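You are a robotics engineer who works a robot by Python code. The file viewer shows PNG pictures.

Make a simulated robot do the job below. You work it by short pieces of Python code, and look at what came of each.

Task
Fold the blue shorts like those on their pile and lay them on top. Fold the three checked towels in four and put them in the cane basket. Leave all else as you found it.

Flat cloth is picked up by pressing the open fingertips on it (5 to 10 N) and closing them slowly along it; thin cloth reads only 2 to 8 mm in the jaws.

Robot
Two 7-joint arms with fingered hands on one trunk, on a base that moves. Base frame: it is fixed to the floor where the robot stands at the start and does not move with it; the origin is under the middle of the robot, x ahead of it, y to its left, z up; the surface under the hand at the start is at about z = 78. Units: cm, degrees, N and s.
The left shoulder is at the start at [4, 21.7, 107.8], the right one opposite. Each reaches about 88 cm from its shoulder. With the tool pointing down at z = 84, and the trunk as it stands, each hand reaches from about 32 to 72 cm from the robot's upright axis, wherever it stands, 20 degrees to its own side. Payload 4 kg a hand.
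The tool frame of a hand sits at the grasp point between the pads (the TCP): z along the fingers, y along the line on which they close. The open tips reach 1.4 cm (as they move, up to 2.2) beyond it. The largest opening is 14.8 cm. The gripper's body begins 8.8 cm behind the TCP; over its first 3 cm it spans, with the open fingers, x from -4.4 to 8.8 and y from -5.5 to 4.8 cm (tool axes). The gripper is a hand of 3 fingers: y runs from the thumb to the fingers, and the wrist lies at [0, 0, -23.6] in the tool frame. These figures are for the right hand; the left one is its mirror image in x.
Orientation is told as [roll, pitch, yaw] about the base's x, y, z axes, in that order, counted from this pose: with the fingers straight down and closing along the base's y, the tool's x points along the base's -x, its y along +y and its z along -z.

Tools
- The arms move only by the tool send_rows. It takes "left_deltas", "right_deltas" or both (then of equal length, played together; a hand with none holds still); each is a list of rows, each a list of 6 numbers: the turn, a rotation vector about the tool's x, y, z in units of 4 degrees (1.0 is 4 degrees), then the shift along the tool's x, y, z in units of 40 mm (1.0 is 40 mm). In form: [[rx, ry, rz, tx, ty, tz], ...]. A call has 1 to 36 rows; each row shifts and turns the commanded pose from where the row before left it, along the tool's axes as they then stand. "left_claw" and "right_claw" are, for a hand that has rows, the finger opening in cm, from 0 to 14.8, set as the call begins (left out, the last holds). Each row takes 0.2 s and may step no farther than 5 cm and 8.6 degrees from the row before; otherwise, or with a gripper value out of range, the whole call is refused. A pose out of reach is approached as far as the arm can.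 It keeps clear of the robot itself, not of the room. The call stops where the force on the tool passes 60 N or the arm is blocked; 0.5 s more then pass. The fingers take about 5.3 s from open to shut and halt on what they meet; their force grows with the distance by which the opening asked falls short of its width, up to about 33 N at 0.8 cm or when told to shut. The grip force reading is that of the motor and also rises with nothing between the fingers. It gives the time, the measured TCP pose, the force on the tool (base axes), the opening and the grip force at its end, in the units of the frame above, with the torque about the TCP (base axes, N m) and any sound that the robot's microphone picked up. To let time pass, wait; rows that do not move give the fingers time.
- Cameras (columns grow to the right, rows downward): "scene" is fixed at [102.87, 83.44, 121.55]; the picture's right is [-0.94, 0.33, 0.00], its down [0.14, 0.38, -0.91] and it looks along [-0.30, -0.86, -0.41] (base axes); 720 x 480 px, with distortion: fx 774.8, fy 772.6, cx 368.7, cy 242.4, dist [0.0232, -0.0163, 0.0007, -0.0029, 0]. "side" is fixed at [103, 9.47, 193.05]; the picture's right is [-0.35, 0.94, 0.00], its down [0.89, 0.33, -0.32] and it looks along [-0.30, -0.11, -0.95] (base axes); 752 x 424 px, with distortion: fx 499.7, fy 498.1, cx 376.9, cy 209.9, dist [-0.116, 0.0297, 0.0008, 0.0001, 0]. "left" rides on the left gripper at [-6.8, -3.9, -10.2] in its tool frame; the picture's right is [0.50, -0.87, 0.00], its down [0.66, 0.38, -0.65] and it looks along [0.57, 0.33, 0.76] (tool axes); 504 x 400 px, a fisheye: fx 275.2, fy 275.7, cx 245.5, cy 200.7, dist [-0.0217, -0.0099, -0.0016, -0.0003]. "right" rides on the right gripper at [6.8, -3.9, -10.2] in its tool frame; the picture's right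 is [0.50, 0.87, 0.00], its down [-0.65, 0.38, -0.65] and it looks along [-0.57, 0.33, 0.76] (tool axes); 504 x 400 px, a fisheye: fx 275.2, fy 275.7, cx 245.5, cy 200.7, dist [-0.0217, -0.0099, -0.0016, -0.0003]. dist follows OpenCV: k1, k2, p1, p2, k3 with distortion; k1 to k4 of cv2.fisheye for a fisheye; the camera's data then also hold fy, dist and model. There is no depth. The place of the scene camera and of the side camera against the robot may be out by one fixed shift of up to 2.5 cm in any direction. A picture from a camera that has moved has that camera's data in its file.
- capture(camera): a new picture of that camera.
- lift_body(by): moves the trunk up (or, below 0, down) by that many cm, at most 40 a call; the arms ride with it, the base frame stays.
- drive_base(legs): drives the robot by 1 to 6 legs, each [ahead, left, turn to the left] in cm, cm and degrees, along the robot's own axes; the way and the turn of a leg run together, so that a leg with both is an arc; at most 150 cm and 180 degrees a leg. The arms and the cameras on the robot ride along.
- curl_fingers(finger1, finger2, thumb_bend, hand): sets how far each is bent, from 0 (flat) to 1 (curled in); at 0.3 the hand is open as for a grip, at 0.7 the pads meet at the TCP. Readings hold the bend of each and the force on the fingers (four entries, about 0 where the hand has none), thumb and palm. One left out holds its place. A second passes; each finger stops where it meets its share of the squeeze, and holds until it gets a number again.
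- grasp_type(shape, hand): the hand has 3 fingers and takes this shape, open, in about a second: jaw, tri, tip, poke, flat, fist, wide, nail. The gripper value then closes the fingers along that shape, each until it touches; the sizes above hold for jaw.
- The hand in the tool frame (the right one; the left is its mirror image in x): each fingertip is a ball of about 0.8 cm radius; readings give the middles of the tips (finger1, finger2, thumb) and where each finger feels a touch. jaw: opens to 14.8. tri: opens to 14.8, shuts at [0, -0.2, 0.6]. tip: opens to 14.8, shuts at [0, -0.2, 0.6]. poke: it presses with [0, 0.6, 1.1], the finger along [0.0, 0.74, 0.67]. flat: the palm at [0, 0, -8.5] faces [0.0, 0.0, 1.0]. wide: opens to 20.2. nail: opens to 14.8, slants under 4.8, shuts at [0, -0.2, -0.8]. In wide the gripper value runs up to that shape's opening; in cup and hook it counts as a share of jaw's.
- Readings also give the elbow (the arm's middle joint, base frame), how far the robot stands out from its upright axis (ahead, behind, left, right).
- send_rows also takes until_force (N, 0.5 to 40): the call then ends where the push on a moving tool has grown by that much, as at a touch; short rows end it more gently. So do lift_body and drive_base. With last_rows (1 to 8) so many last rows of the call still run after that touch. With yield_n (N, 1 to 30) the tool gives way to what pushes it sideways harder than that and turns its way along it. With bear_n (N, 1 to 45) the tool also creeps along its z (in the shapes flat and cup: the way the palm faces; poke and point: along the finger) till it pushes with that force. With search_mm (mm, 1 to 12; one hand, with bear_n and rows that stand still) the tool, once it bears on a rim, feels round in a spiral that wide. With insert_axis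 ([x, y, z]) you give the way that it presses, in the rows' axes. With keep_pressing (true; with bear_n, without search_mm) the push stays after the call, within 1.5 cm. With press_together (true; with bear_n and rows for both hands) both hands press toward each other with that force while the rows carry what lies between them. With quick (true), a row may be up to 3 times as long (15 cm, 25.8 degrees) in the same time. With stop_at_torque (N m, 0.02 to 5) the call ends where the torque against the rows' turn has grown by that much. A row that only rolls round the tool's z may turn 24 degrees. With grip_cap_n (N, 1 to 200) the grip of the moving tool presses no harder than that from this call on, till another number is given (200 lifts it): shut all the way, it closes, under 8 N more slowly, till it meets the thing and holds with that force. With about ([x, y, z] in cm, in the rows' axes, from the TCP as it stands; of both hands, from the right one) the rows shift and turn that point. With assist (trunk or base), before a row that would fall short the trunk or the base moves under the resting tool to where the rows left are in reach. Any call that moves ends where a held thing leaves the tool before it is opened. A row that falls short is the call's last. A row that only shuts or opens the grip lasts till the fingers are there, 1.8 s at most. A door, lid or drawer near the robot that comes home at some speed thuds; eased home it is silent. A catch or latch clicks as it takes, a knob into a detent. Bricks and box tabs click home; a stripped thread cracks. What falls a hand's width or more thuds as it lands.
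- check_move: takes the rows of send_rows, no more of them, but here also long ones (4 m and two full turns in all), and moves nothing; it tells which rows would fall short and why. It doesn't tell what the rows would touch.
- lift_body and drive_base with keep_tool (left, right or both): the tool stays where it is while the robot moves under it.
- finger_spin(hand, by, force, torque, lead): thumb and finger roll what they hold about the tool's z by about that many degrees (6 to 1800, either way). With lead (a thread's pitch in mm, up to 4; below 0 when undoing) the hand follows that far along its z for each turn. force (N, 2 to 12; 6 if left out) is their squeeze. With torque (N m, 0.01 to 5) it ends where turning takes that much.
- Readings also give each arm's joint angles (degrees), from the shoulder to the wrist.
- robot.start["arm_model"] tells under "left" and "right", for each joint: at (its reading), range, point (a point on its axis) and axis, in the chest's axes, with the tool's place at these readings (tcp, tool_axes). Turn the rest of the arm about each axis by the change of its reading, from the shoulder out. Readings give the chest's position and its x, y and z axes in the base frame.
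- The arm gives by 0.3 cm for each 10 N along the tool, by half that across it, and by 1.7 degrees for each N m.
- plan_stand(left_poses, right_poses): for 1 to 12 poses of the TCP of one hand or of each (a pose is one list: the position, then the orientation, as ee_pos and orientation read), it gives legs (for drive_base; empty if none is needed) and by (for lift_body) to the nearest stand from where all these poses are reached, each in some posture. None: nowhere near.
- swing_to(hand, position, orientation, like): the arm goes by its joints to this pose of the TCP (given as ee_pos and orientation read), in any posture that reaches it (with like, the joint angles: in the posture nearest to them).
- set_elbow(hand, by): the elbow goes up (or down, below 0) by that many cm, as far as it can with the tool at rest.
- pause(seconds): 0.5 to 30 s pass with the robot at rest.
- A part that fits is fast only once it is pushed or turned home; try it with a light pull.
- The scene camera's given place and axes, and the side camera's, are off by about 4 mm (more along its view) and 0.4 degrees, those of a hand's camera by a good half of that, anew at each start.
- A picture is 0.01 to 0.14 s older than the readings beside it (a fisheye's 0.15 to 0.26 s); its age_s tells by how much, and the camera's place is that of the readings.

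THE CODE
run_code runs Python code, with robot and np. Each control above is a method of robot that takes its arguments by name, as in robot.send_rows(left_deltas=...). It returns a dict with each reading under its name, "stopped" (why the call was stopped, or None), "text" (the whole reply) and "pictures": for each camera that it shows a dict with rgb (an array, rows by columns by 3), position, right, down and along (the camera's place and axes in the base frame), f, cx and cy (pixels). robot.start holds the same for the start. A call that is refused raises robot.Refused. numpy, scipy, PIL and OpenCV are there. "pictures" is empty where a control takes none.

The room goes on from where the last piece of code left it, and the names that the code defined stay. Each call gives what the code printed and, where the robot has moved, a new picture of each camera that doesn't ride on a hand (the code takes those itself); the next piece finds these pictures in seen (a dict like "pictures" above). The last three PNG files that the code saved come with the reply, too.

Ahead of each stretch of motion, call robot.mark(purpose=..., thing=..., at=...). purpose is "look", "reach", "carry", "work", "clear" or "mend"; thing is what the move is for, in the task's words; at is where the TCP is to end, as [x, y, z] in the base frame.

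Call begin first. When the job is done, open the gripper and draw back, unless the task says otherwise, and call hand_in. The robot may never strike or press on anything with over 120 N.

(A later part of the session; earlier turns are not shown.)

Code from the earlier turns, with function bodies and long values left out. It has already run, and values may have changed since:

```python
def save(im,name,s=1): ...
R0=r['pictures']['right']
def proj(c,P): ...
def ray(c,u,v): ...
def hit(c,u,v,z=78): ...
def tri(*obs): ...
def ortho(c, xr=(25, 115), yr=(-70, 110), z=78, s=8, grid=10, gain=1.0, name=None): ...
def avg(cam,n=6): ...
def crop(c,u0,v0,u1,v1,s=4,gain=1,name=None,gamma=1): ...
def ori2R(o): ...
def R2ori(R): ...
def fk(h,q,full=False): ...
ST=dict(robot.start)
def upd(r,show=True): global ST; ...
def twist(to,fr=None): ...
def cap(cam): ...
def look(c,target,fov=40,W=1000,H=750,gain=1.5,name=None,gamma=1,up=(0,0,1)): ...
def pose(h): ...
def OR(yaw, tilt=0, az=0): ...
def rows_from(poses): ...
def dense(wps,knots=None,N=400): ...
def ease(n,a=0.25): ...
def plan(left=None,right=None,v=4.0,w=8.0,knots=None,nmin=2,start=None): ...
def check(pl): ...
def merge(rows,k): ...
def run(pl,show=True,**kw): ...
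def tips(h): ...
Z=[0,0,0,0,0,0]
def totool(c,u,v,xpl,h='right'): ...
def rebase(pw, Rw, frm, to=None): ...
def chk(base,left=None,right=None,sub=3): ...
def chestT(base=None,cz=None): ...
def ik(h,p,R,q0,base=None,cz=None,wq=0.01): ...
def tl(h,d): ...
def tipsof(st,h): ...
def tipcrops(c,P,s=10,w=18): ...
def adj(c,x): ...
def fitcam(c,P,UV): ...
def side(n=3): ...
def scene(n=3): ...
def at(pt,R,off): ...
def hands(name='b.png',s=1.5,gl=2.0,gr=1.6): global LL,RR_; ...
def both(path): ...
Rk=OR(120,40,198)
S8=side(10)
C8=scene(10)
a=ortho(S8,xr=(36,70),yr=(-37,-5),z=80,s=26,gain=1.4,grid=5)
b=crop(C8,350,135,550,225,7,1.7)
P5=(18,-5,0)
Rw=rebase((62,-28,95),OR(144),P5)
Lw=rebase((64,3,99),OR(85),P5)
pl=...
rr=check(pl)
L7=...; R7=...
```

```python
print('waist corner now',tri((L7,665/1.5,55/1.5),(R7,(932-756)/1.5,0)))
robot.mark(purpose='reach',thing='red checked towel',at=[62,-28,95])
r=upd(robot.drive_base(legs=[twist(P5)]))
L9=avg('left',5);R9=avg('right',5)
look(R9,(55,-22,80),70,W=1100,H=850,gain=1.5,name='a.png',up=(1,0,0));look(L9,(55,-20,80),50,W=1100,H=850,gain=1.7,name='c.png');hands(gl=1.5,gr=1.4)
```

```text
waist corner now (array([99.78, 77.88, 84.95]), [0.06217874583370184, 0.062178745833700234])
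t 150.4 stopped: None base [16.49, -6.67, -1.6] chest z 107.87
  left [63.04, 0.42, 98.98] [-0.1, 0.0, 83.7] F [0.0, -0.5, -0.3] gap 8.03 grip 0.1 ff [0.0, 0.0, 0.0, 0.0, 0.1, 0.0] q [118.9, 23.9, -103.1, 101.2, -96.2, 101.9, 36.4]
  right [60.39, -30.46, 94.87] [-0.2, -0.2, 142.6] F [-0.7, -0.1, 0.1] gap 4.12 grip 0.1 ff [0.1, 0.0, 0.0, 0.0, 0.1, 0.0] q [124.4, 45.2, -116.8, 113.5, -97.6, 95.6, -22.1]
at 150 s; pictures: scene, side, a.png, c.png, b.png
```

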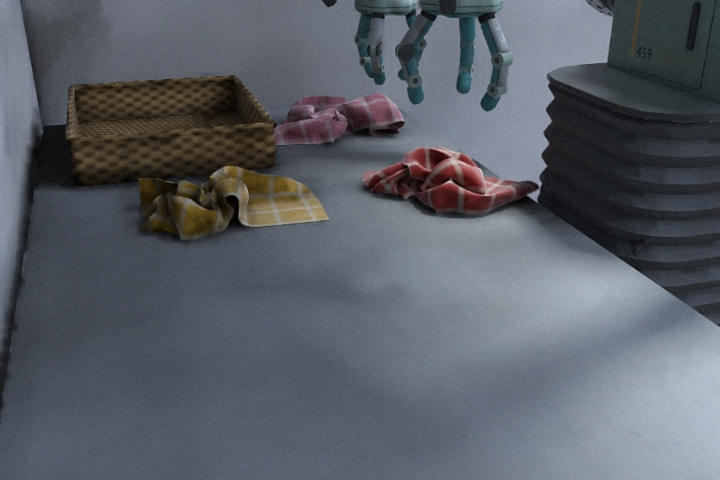

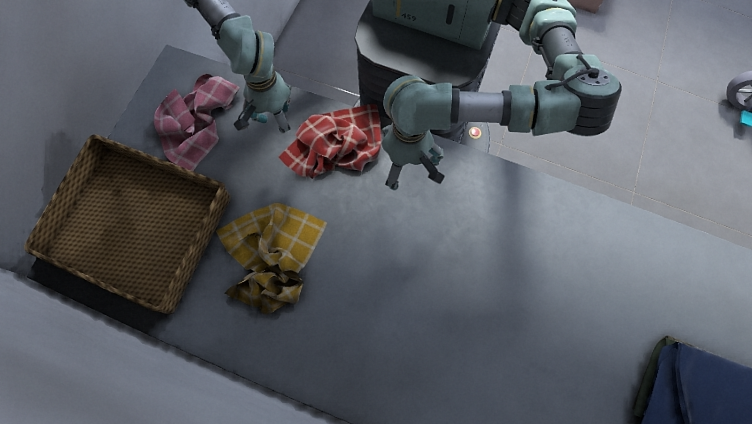

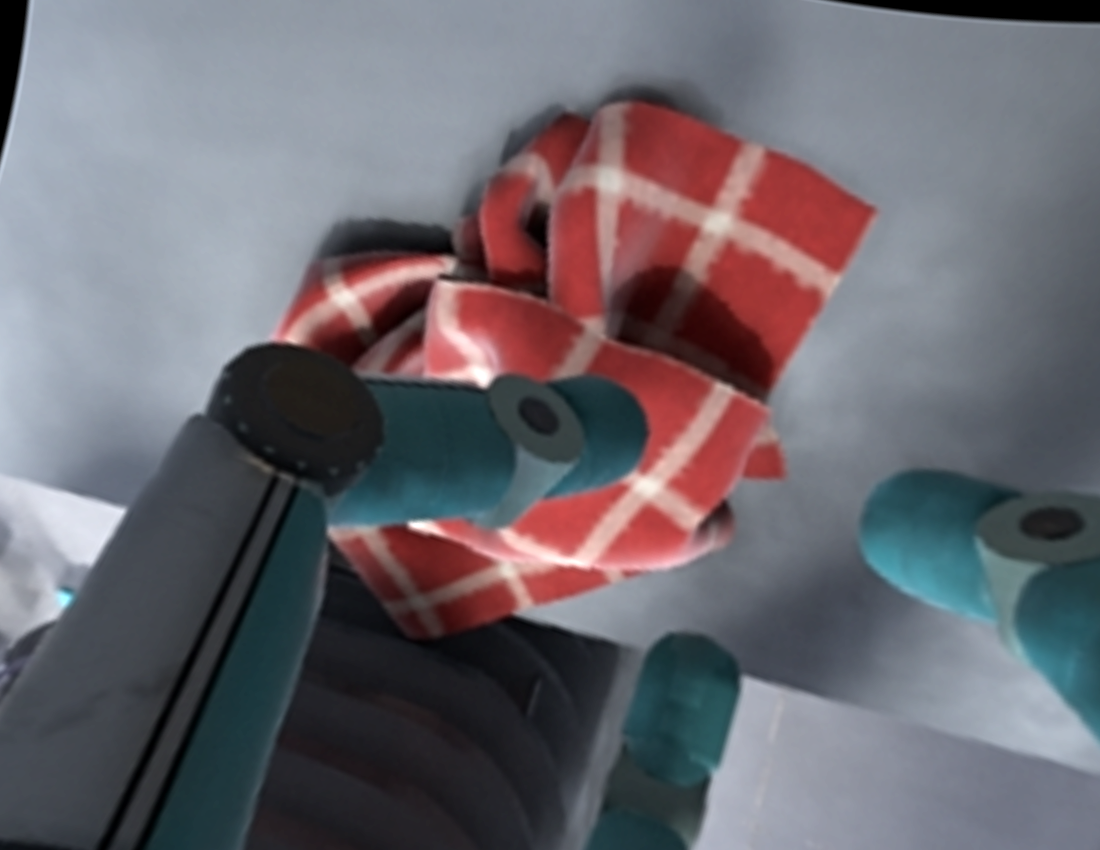

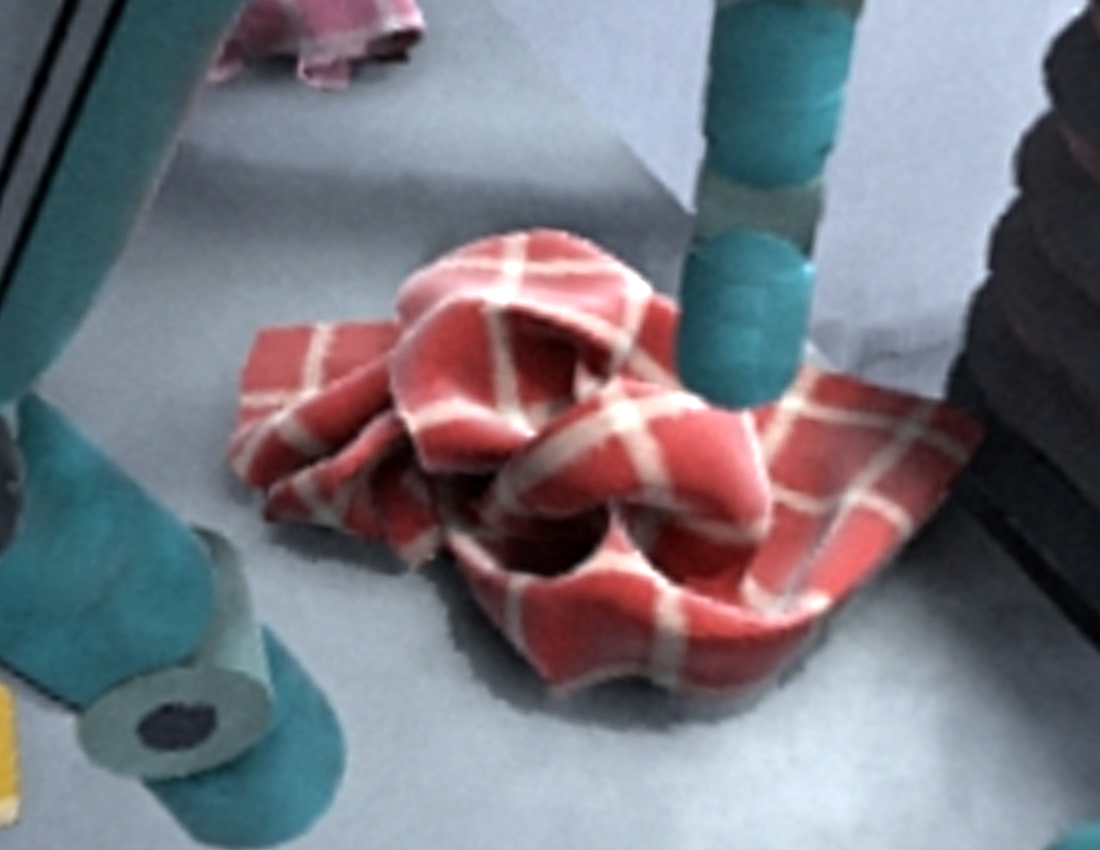

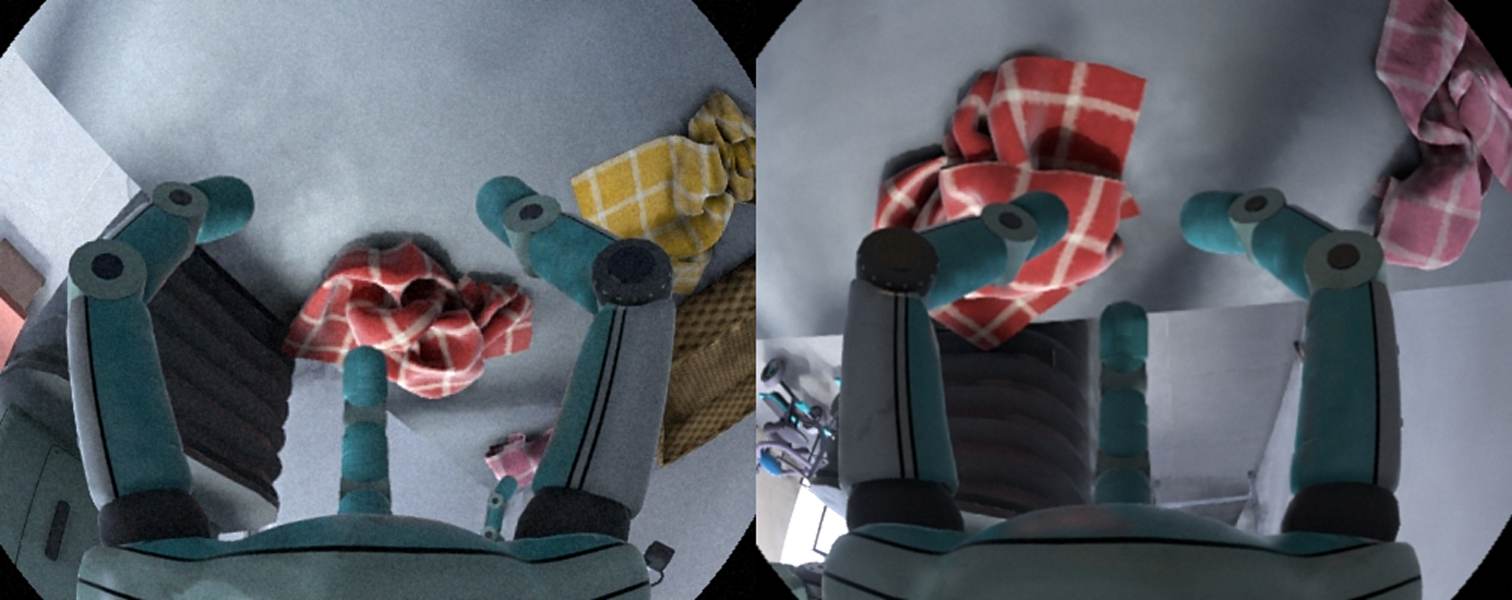

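```python
VR=look(R9,(55,-22,80),70,W=1100,H=850,gain=1.5,up=(1,0,0));VL=look(L9,(55,-20,80),50,W=1100,H=850,gain=1.7)
print('R1',tri((VR,879,209),(VL,258,327)),hit(VR,879,209,78.3))
print('edge pts',hit(VR,763,147,78.3),hit(VR,838,283,78.3),hit(VR,770,390,78.3))
print('heap lip',tri((VR,768,407),(VL,397,305)))
print('poking corner',hit(VR,785,478,78.3))
ortho(R9,xr=(48,70),yr=(-37,-15),z=78.3,s=36,gain=1.4,grid=2,name='a.png');
```

```text
R1 (array([ 62.96, -32.26,  77.84]), [0.4118893536525252, 0.41188935365253504]) [ 63.46 -32.24  78.3 ]
edge pts [ 65.12 -28.53  78.3 ] [ 61.03 -31.41  78.3 ] [ 56.96 -29.73  78.3 ]
heap lip (array([ 57.  , -29.79,  79.19]), [0.2879271632416931, 0.2879271632416873])
poking corner [ 53.54 -30.69  78.3 ]
at 150 s; pictures: a.png
```

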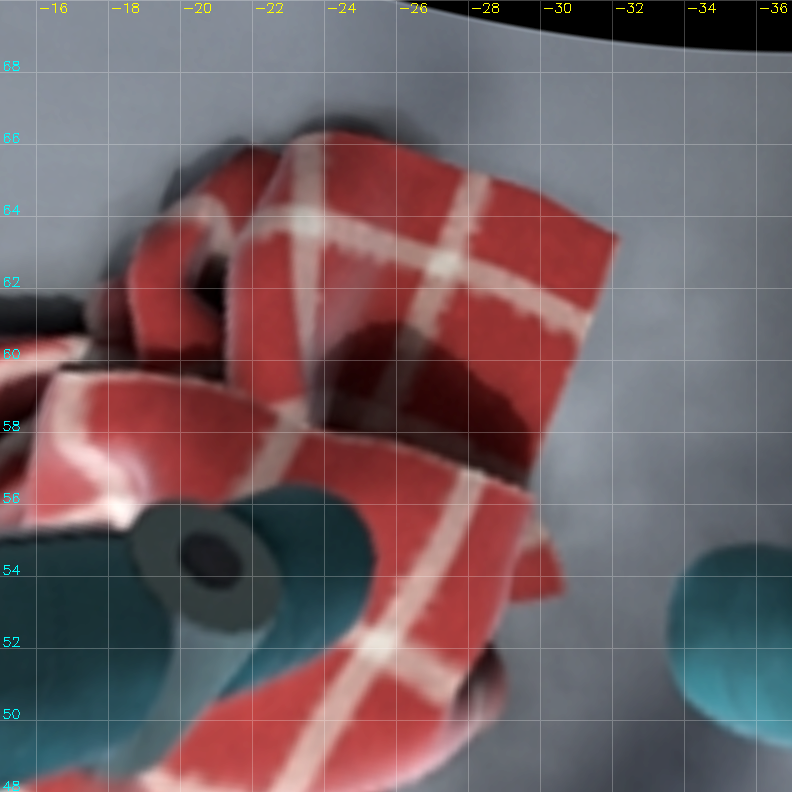

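```python
def press(hs,F=7,n=4):
    kw={}
    for h in hs:
        p,R=pose(h);dz=max(0,p[2]-80.3);kw[h+'_deltas']=[tl(h,(0,0,-dz/3))]*3+[Z]*n
    r=upd(robot.send_rows(bear_n=F,keep_pressing=True,**kw))
    if min(r[h+'_wrist_force'][2] for h in hs)<0.55*F:
        r=upd(robot.send_rows(bear_n=F,keep_pressing=True,**{h+'_deltas':[Z]*3 for h in hs}))
    return r
def shut(shifts,F=7):
    g=max(ST[h+'_finger_gap'] for h in shifts);n=int(np.ceil(g/2.8/0.2));kw={}
    for h,s in shifts.items():
        kw[h+'_deltas']=[tl(h,np.array(s,float)/n)]*n+[Z]*2;kw[h+'_claw']=0
    r=upd(robot.send_rows(bear_n=F,**kw))
    for h in shifts: print(h,r[h+'_fingertips'])
    return r
robot.mark(purpose='reach',thing='red checked towel',at=[61.9,-28.8,79.6])
pl=plan(right=[((62.6,-29.6,86),OR(143)),((61.9,-28.8,81.8),OR(143))],v=2.5,knots=[0,2,3.5]);r=run(pl,right_claw=3.4)
r=press(['right']);print(tips('right'))
R9=cap('right')
r=shut({'right':(0,0,0)})
save(np.hstack([np.clip(R9['rgb']*1.5,0,255),np.clip(cap('right')['rgb']*1.5,0,255)]).astype(np.uint8),'b.png',1.5)
```

```text
t 152.5 stopped: None base [16.49, -6.67, -1.6] chest z 107.87
  left [63.04, 0.49, 98.98] [-0.1, 0.0, 83.7] F [0.0, -0.4, -0.4] gap 8.03 grip 0.1 ff [0.0, 0.0, 0.1, 0.1, 0.1, 0.0] q [119.0, 24.0, -103.1, 101.2, -96.2, 101.9, 36.4]
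  right [61.93, -28.77, 81.81] [0.0, 0.0, 143.1] F [-0.5, -0.2, 0.6] gap 3.33 grip 0.1 ff [0.0, 0.0, 0.0, 0.1, 0.1, 0.0] q [107.3, 41.9, -118.9, 113.2, -108.4, 82.2, -10.9]
t 154.6 stopped: None base [16.49, -6.67, -1.6] chest z 107.87
  left [63.02, 0.5, 98.98] [-0.1, 0.1, 83.7] F [0.2, -0.8, -0.6] gap 8.03 grip 0.0 ff [0.0, 0.1, 0.0, 0.1, 0.0, 0.0] q [118.9, 23.9, -103.1, 101.1, -96.2, 101.9, 36.4]
  right [61.95, -28.73, 79.55] [0.0, 0.1, 143.0] F [-1.3, -0.6, 7.8] gap 3.4 grip 0.0 ff [0.0, 0.0, 0.0, 0.1, 0.0, 0.0] q [104.3, 41.6, -119.3, 112.5, -110.4, 80.2, -9.5]
[[ 62.92 -30.91  78.92]
 [ 59.46 -28.51  78.96]
 [ 63.47 -26.7   78.91]]
t 157.9 stopped: None base [16.49, -6.67, -1.6] chest z 107.87
  left [63.02, 0.52, 98.99] [-0.1, 0.1, 83.7] F [-0.3, -0.5, -0.2] gap 8.03 grip 0.1 ff [0.1, 0.0, 0.0, 0.0, 0.0, 0.1] q [118.9, 23.9, -103.1, 101.1, -96.2, 101.9, 36.4]
  right [61.96, -28.7, 79.54] [-0.3, 0.2, 143.1] F [-0.1, 0.6, 7.3] gap 0.38 grip 33.2 ff [0.1, 0.0, 0.0, 0.0, 0.0, 0.0] q [104.3, 41.8, -119.3, 112.8, -110.7, 80.0, -9.2]
right [[0.91, 0.48, 0.55], [-0.81, 0.54, 0.55], [0.0, -0.93, 0.63]]
at 158 s; pictures: scene, side, b.png
```

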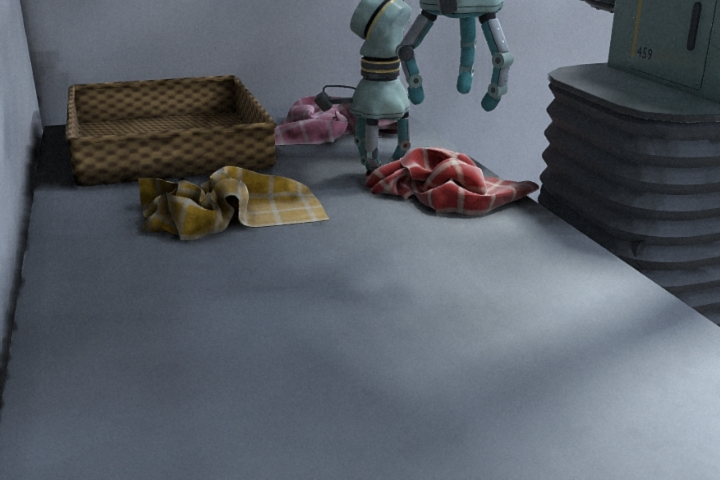

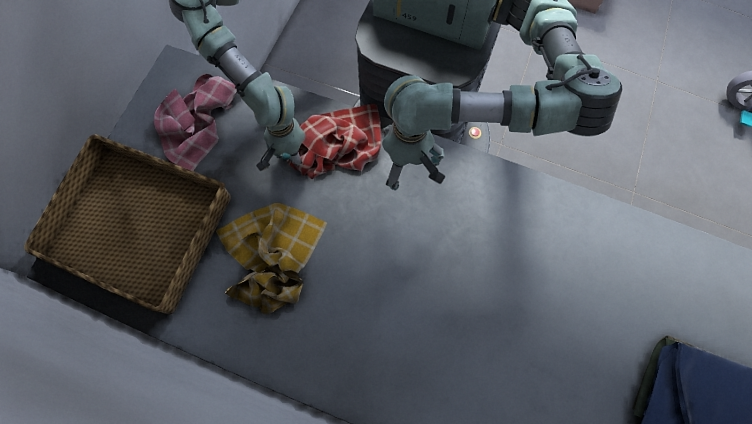

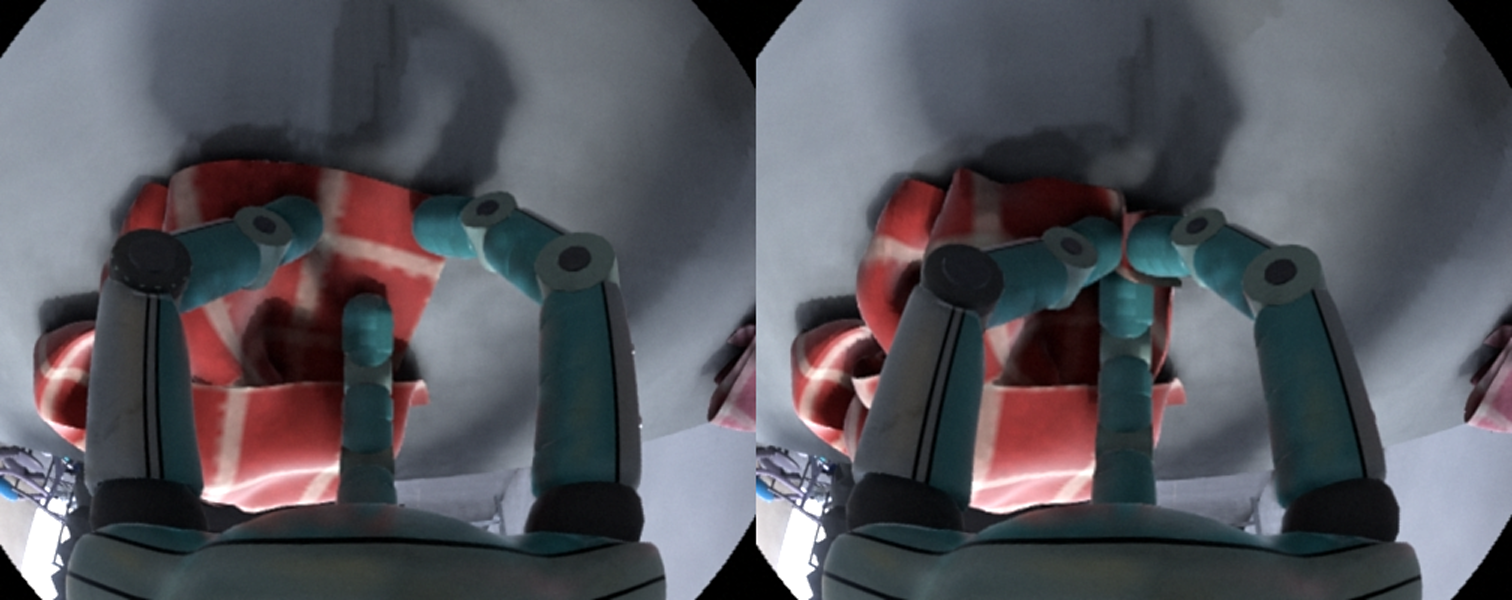

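```python
robot.mark(purpose='work',thing='red checked towel',at=[62,-14,126])
pl=plan(right=[((61.5,-27,92),OR(140)),((61,-20,112),OR(128,10,215)),((62,-14,126),OR(120,25,215))],
        left=[((61,6,99),OR(80,12,110)),((57,13,99),OR(72,35,110)),((55,16,98),OR(65,55,110))],v=3.5,knots=[0,1.2,3,4.5]);rr=check(pl)
if 'every row' in rr['text']:
    r=run(pl,left_claw=5);r=upd(robot.pause(seconds=1.0),False)
C9=scene();crop(C9,250,0,600,260,3.5,1.8,'a.png');hands(gl=1.6,gr=1.5)
```

```text
20 rows: every row is in reach
left fingertips at the last pose, as now bent (base frame): [[55.5, 18.4, 93.8], [51.0, 13.2, 98.7], [59.0, 14.8, 100.4]]
right fingertips at the last pose, as now bent (base frame): [[62.4, -14.8, 125.0], [61.5, -13.3, 125.0], [63.1, -13.3, 125.5]]
t 163.3 stopped: None base [16.49, -6.67, -1.6] chest z 107.84
  left [55.01, 15.94, 97.93] [-45.2, 35.2, 49.9] F [1.0, 1.7, 1.5] gap 5.0 grip 0.1 ff [0.0, 0.1, 0.0, 0.0, 0.0, 0.0] q [98.6, 88.1, -90.4, 131.8, -71.4, 54.9, -4.0]
  right [62.17, -13.92, 125.63] [-24.4, -1.9, 120.4] F [-0.1, 0.1, 0.9] gap 0.38 grip 33.6 ff [0.0, 0.0, 0.1, 0.0, 0.0, 0.0] q [143.7, 25.1, -96.4, 83.8, -88.1, 107.7, -2.6]
at 165 s; pictures: scene, side, a.png, b.png
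```

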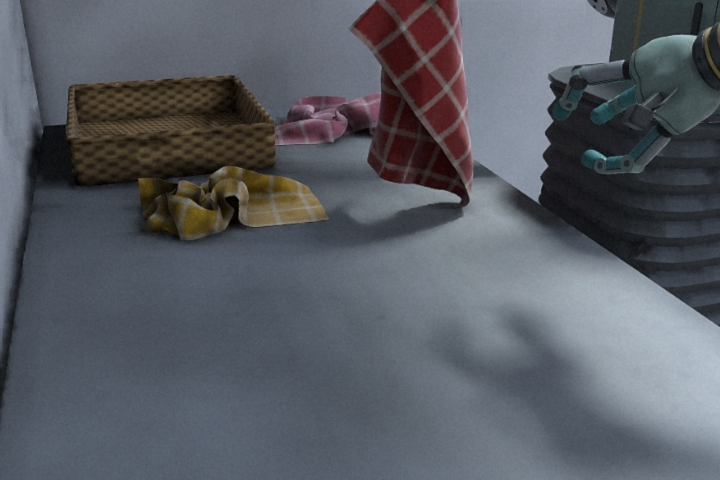

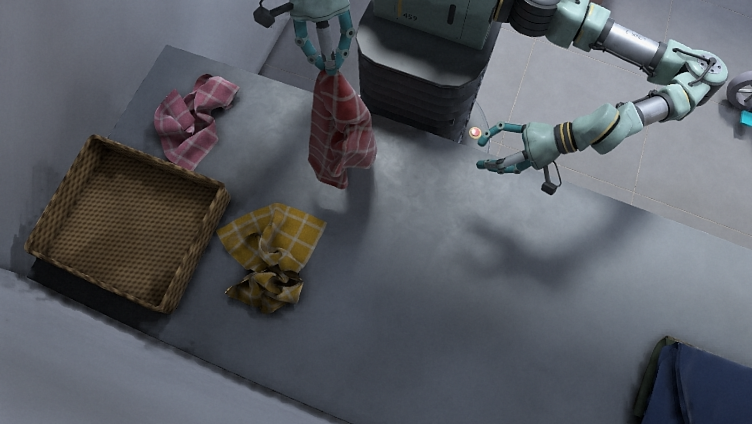

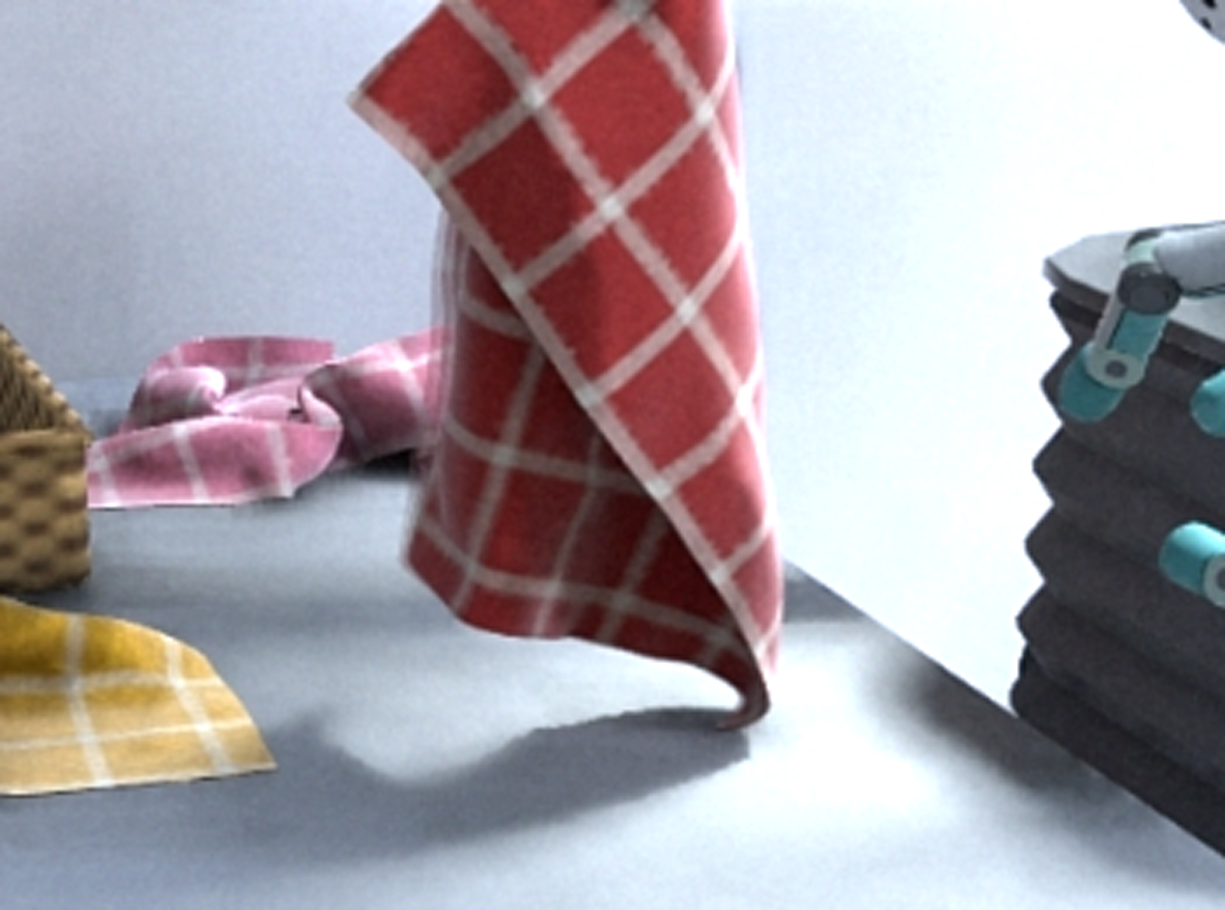

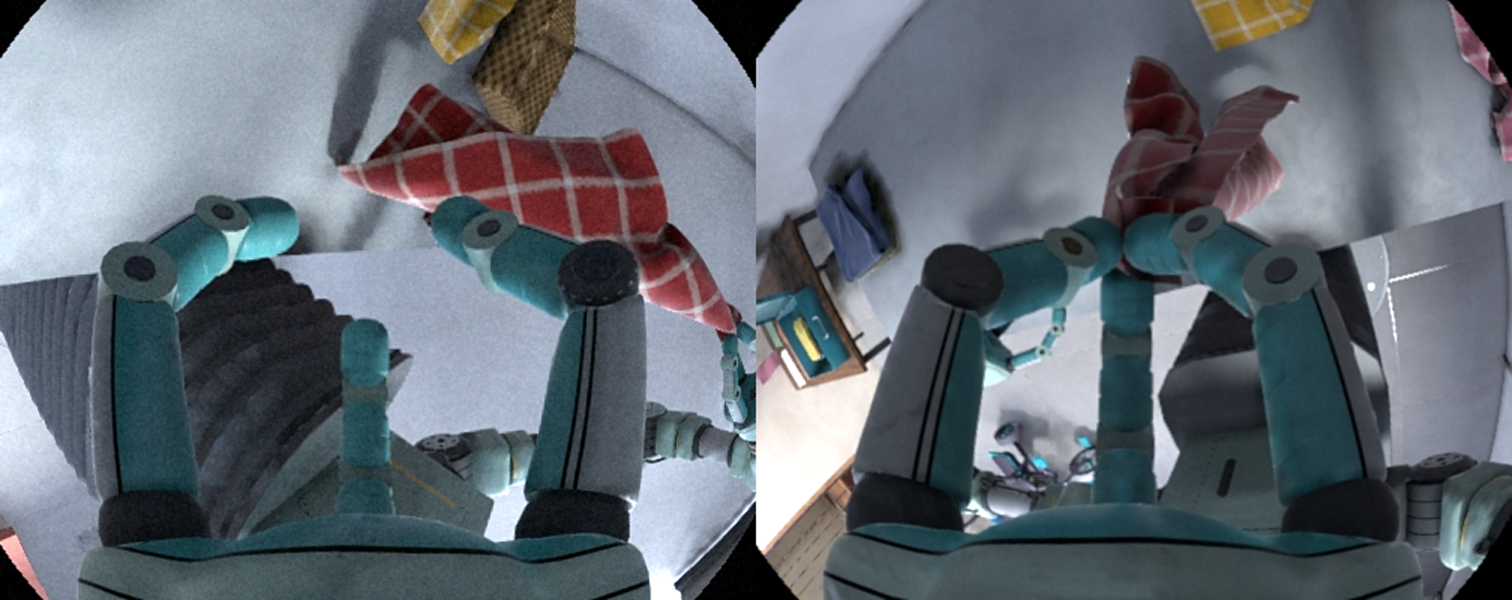

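```python
C9=scene(4);L9=avg('left',4);R9=avg('right',4);S9=side(4)
VL=look(L9,(64,-14,102),75,W=900,H=1000,gain=1.8);save(VL,'a.png')
save(np.hstack([crop(R9,220,20,380,170,5,1.7),crop(S9,280,50,400,200,5,1.6)]),'b.png')
crop(C9,320,0,500,220,4.5,1.8,'c.png');
```

```text
at 169 s; pictures: a.png, b.png, c.png
```

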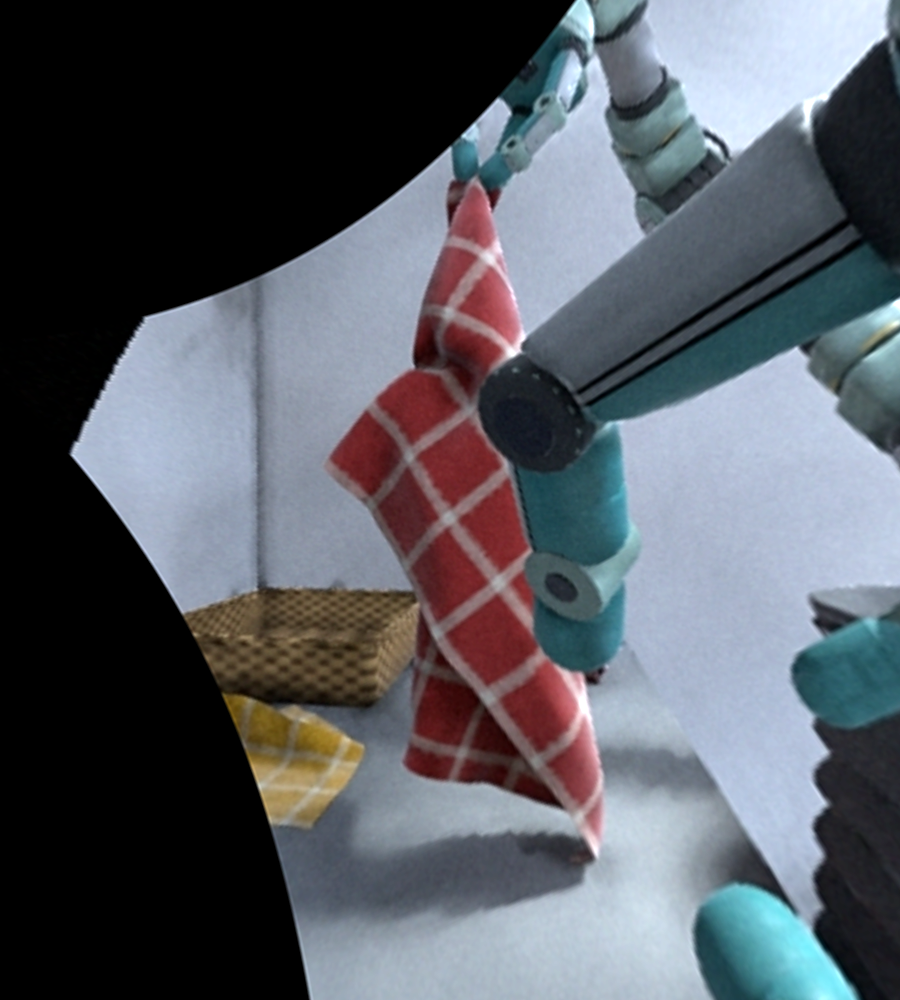

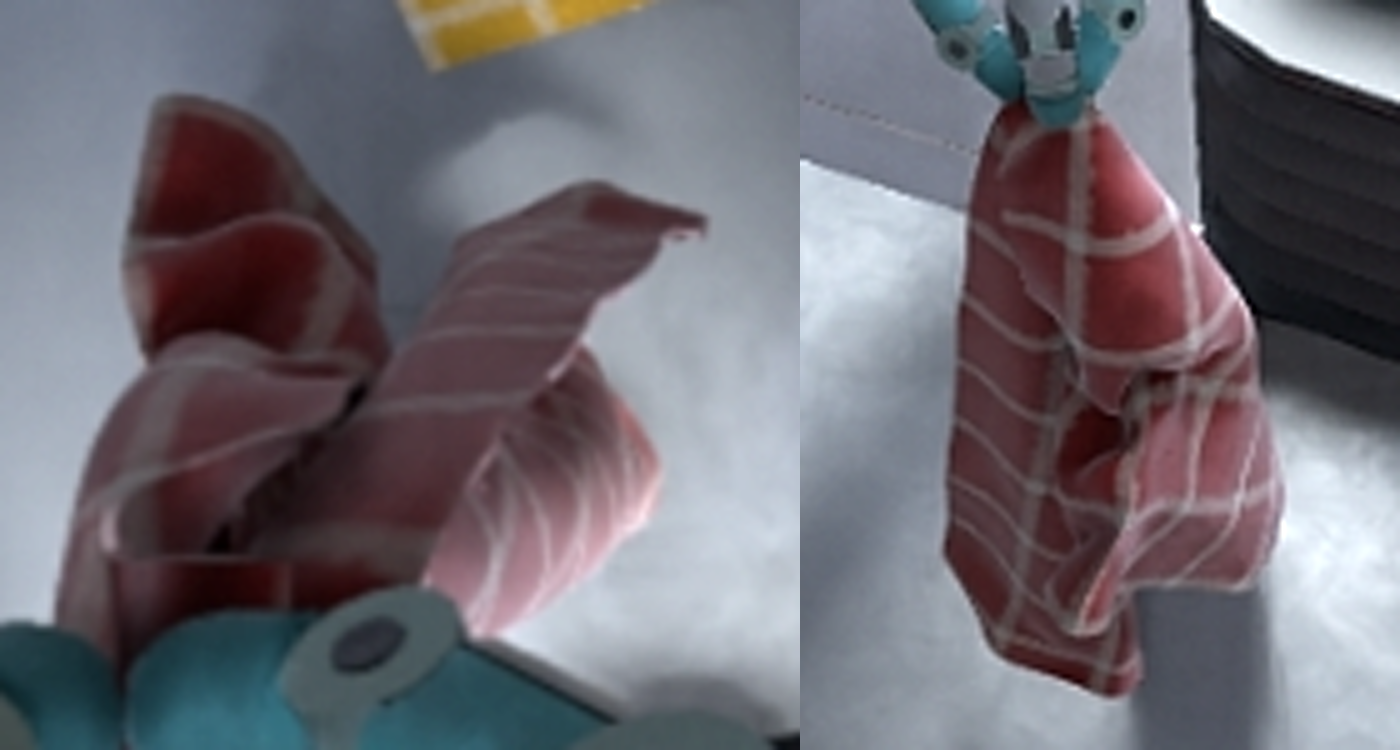

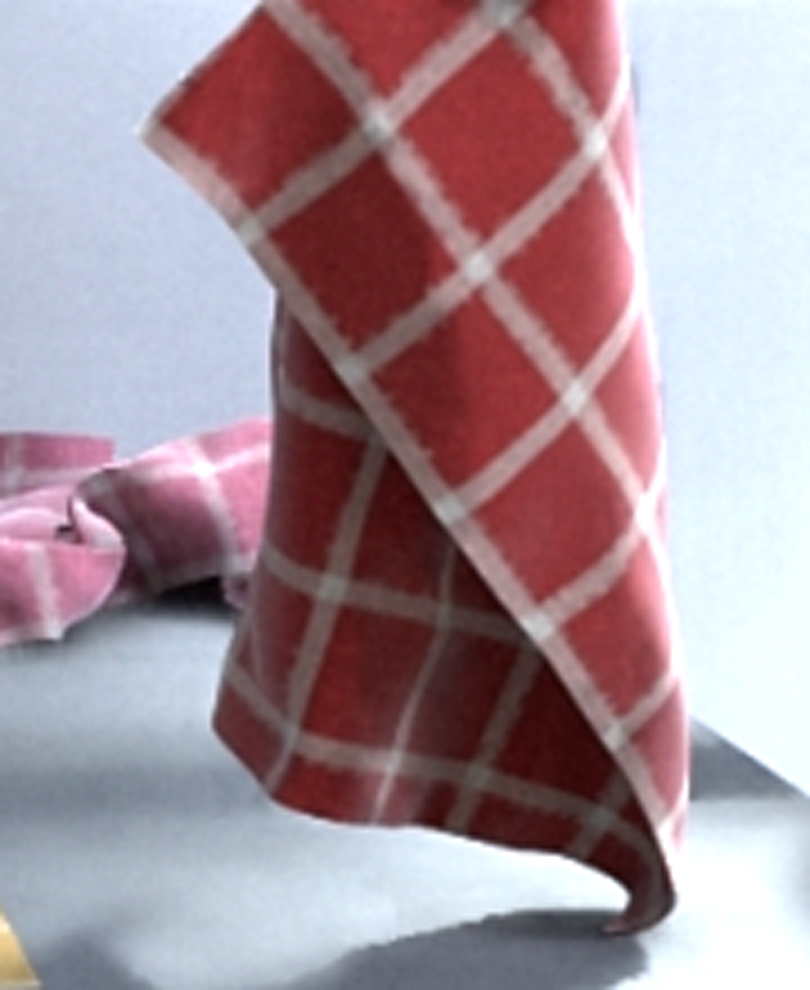

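```python
def c9(u,v): return (C9,320+(u+.5)/4.5-.5,(v+.5)/4.5-.5)
pts={'corner':tri((VL,326,464),c9(136,132)),'cross':tri((VL,410,455),c9(377,129)),'upedge':tri((VL,374,405),c9(272,2)),'lowedge':tri((VL,367,503),c9(248,235)),'low2':tri((VL,407,565),c9(349,372)),'cross2':tri((VL,450,521),c9(479,267)),'bottom':tri((VL,572,860),c9(610,930)),'other':tri((VL,403,760),c9(213,725))}
for k,v in pts.items(): print(k,v)
P=np.array([pts[k][0] for k in('corner','cross','upedge','lowedge')]);n=np.linalg.svd(P-P.mean(0))[2][2];print('normal',n)
```

```text
corner (array([ 72.32, -11.68, 104.6 ]), [0.10691687958911042, 0.10691687958916017])
cross (array([ 65.99,  -9.27, 104.86]), [0.03288854749875994, 0.03288854749877274])
upedge (array([ 68.67, -10.49, 108.25]), [0.06670018035003979, 0.06670018035003232])
lowedge (array([ 69.23, -10.9 , 101.81]), [0.002700532179472468, 0.002700532179484932])
low2 (array([ 66.35, -10.22,  97.8 ]), [0.04365072286831412, 0.043650722868334754])
cross2 (array([ 63.24,  -8.28, 100.87]), [0.14628269141948033, 0.14628269141946615])
bottom (array([ 55.61, -12.86,  77.87]), [0.23848251932307407, 0.23848251932305228])
other (array([ 67.99, -16.02,  83.97]), [1.5411394582754598, 1.5411394582754736])
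normal [ 0.35  0.94 -0.02]
at 169 s; pictures: none, as the robot has not moved
```

```python
robot.mark(purpose='work',thing='red checked towel',at=[60,-14,133])
pl=plan(right=[((61,-14,130),OR(150,25,215)),((60,-14,133),OR(250,25,215))],v=3,w=8,knots=[0,1,4]);rr=check(pl)
if 'every row' in rr['text']:
    r=run(pl);r=upd(robot.pause(seconds=1.5),False)
C9=scene(2);L9=avg('left',2);R9=avg('right',2);S9=side(2)
VL=look(L9,(62,-14,100),80,W=900,H=1000,gain=1.8);save(VL,'a.png')
save(np.hstack([crop(R9,120,0,400,220,3.5,1.7),crop(S9,280,0,420,220,3.5,1.6)]),'b.png')
crop(C9,320,0,560,220,4.5,1.8,'c.png');
```

```text
21 rows: every row is in reach
right fingertips at the last pose, as now bent (base frame): [[60.8, -13.3, 133.0], [60.5, -14.8, 132.5], [59.4, -13.5, 132.3]]
t 174.4 stopped: None base [16.49, -6.67, -1.6] chest z 107.84
  left [54.98, 15.94, 97.97] [-45.2, 35.2, 49.9] F [1.0, 1.3, 1.2] gap 5.0 grip 0.1 ff [0.0, 0.0, 0.0, 0.1, 0.0, 0.0] q [98.7, 88.0, -90.3, 131.9, -71.4, 54.9, -3.9]
  right [60.02, -14.04, 133.0] [15.0, 20.3, -107.4] F [-0.5, 0.5, 0.4] gap 0.34 grip 32.6 ff [0.1, 0.0, 0.0, 0.1, 0.0, 0.0] q [150.2, 20.4, -97.2, 69.3, -89.0, 120.0, -145.4]
at 177 s; pictures: scene, side, a.png, b.png, c.png
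```

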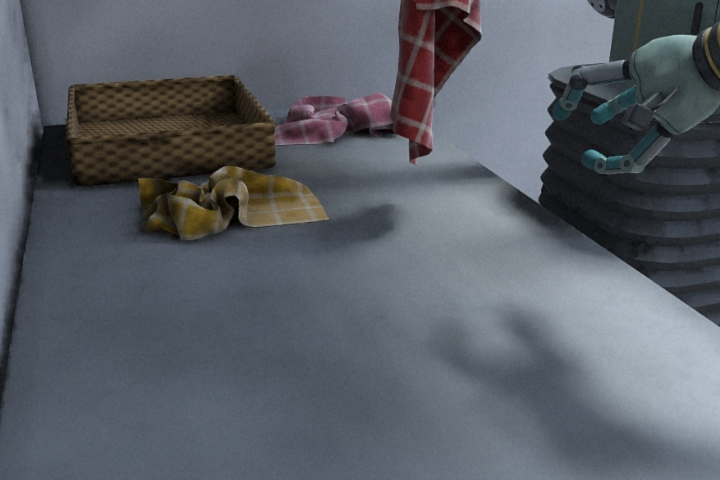

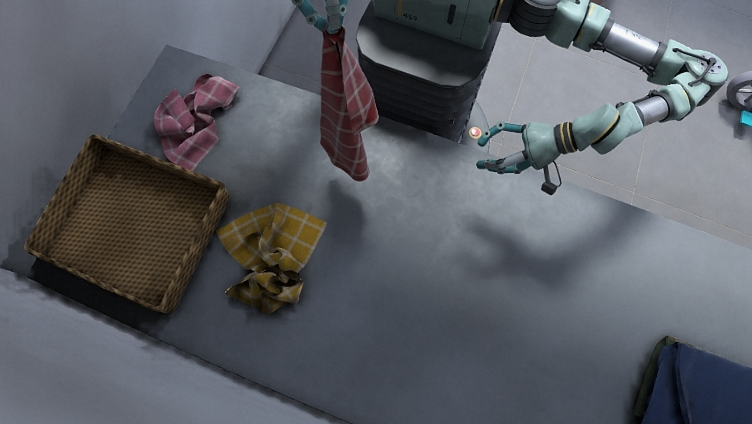

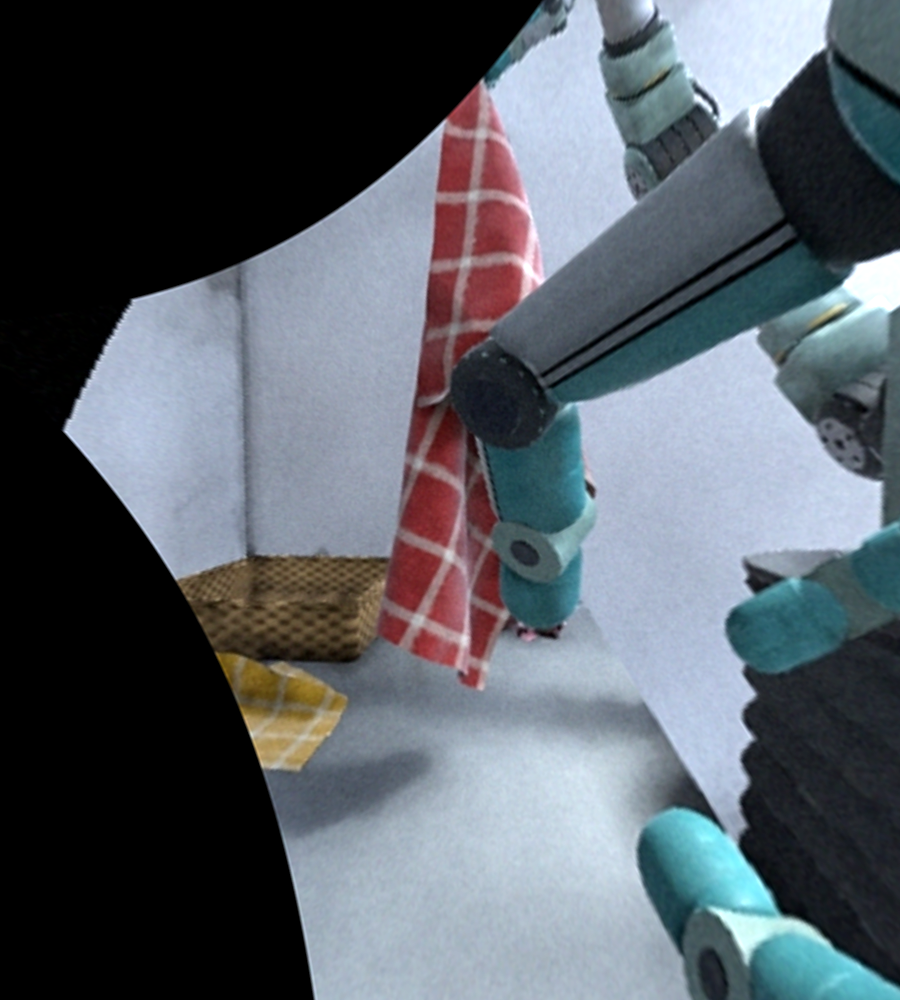

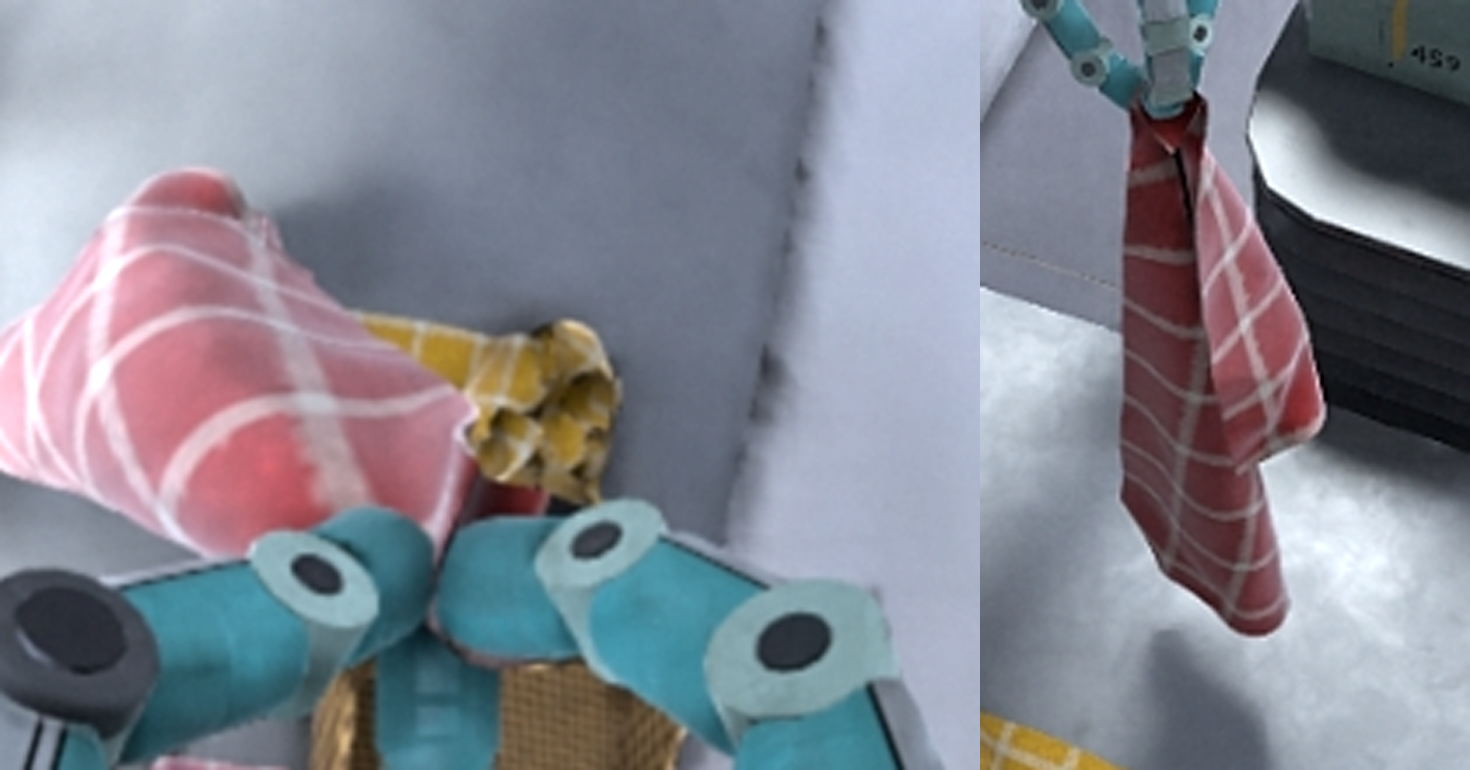

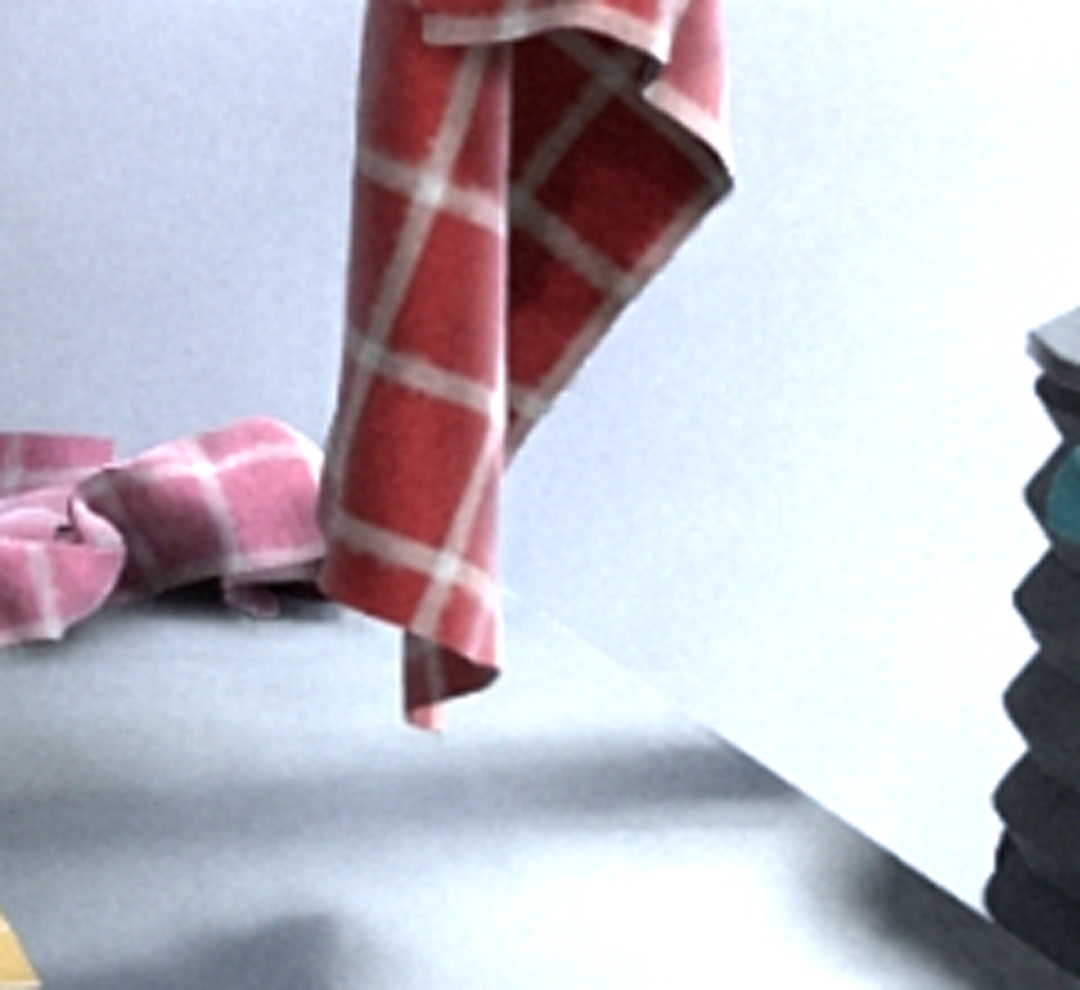

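```python
C9=scene(5);L9=avg('left',5);R9=avg('right',5);S9=side(5)
VL=look(L9,(62,-14,100),80,W=900,H=1000,gain=1.8)
def s9(u,v): return (S9,280+(u-980+.5)/3.5-.5,(v+.5)/3.5-.5)
print('C2',tri((VL,420,403),c9(424,42)),tri(s9(1238,468),c9(424,42)))
print('lobe',tri((VL,378,633),c9(320,590)),tri(s9(1255,635),c9(320,590)))
print('bottom',tri((VL,462,675),c9(445,732)))
for z in(88,91,94): print(hit(*s9(1120,495),z),hit(*s9(1160,565),z))
crop(S9,300,10,400,200,5.2,1.7,'b.png');save(VL,'a.png')
```

```text
C2 (array([ 63.95, -10.81, 107.  ]), [0.10715116225048876, 0.10715116225049047]) (array([ 64.07, -10.19, 107.04]), [0.18306581005843162, 0.1830658100584324])
lobe (array([ 66.98, -10.56,  90.88]), [0.41849654504974976, 0.41849654504975126]) (array([67.6 , -8.41, 92.02]), [0.26260186615009246, 0.2626018661500611])
bottom (array([ 61.08, -14.86,  85.36]), [0.4445526333965456, 0.44455263339653694])
[ 59.64 -21.1   88.  ] [ 63.44 -16.67  88.  ]
[ 60.9  -20.23  91.  ] [ 64.59 -15.93  91.  ]
[ 62.16 -19.36  94.  ] [ 65.74 -15.18  94.  ]
at 178 s; pictures: b.png, a.png
```

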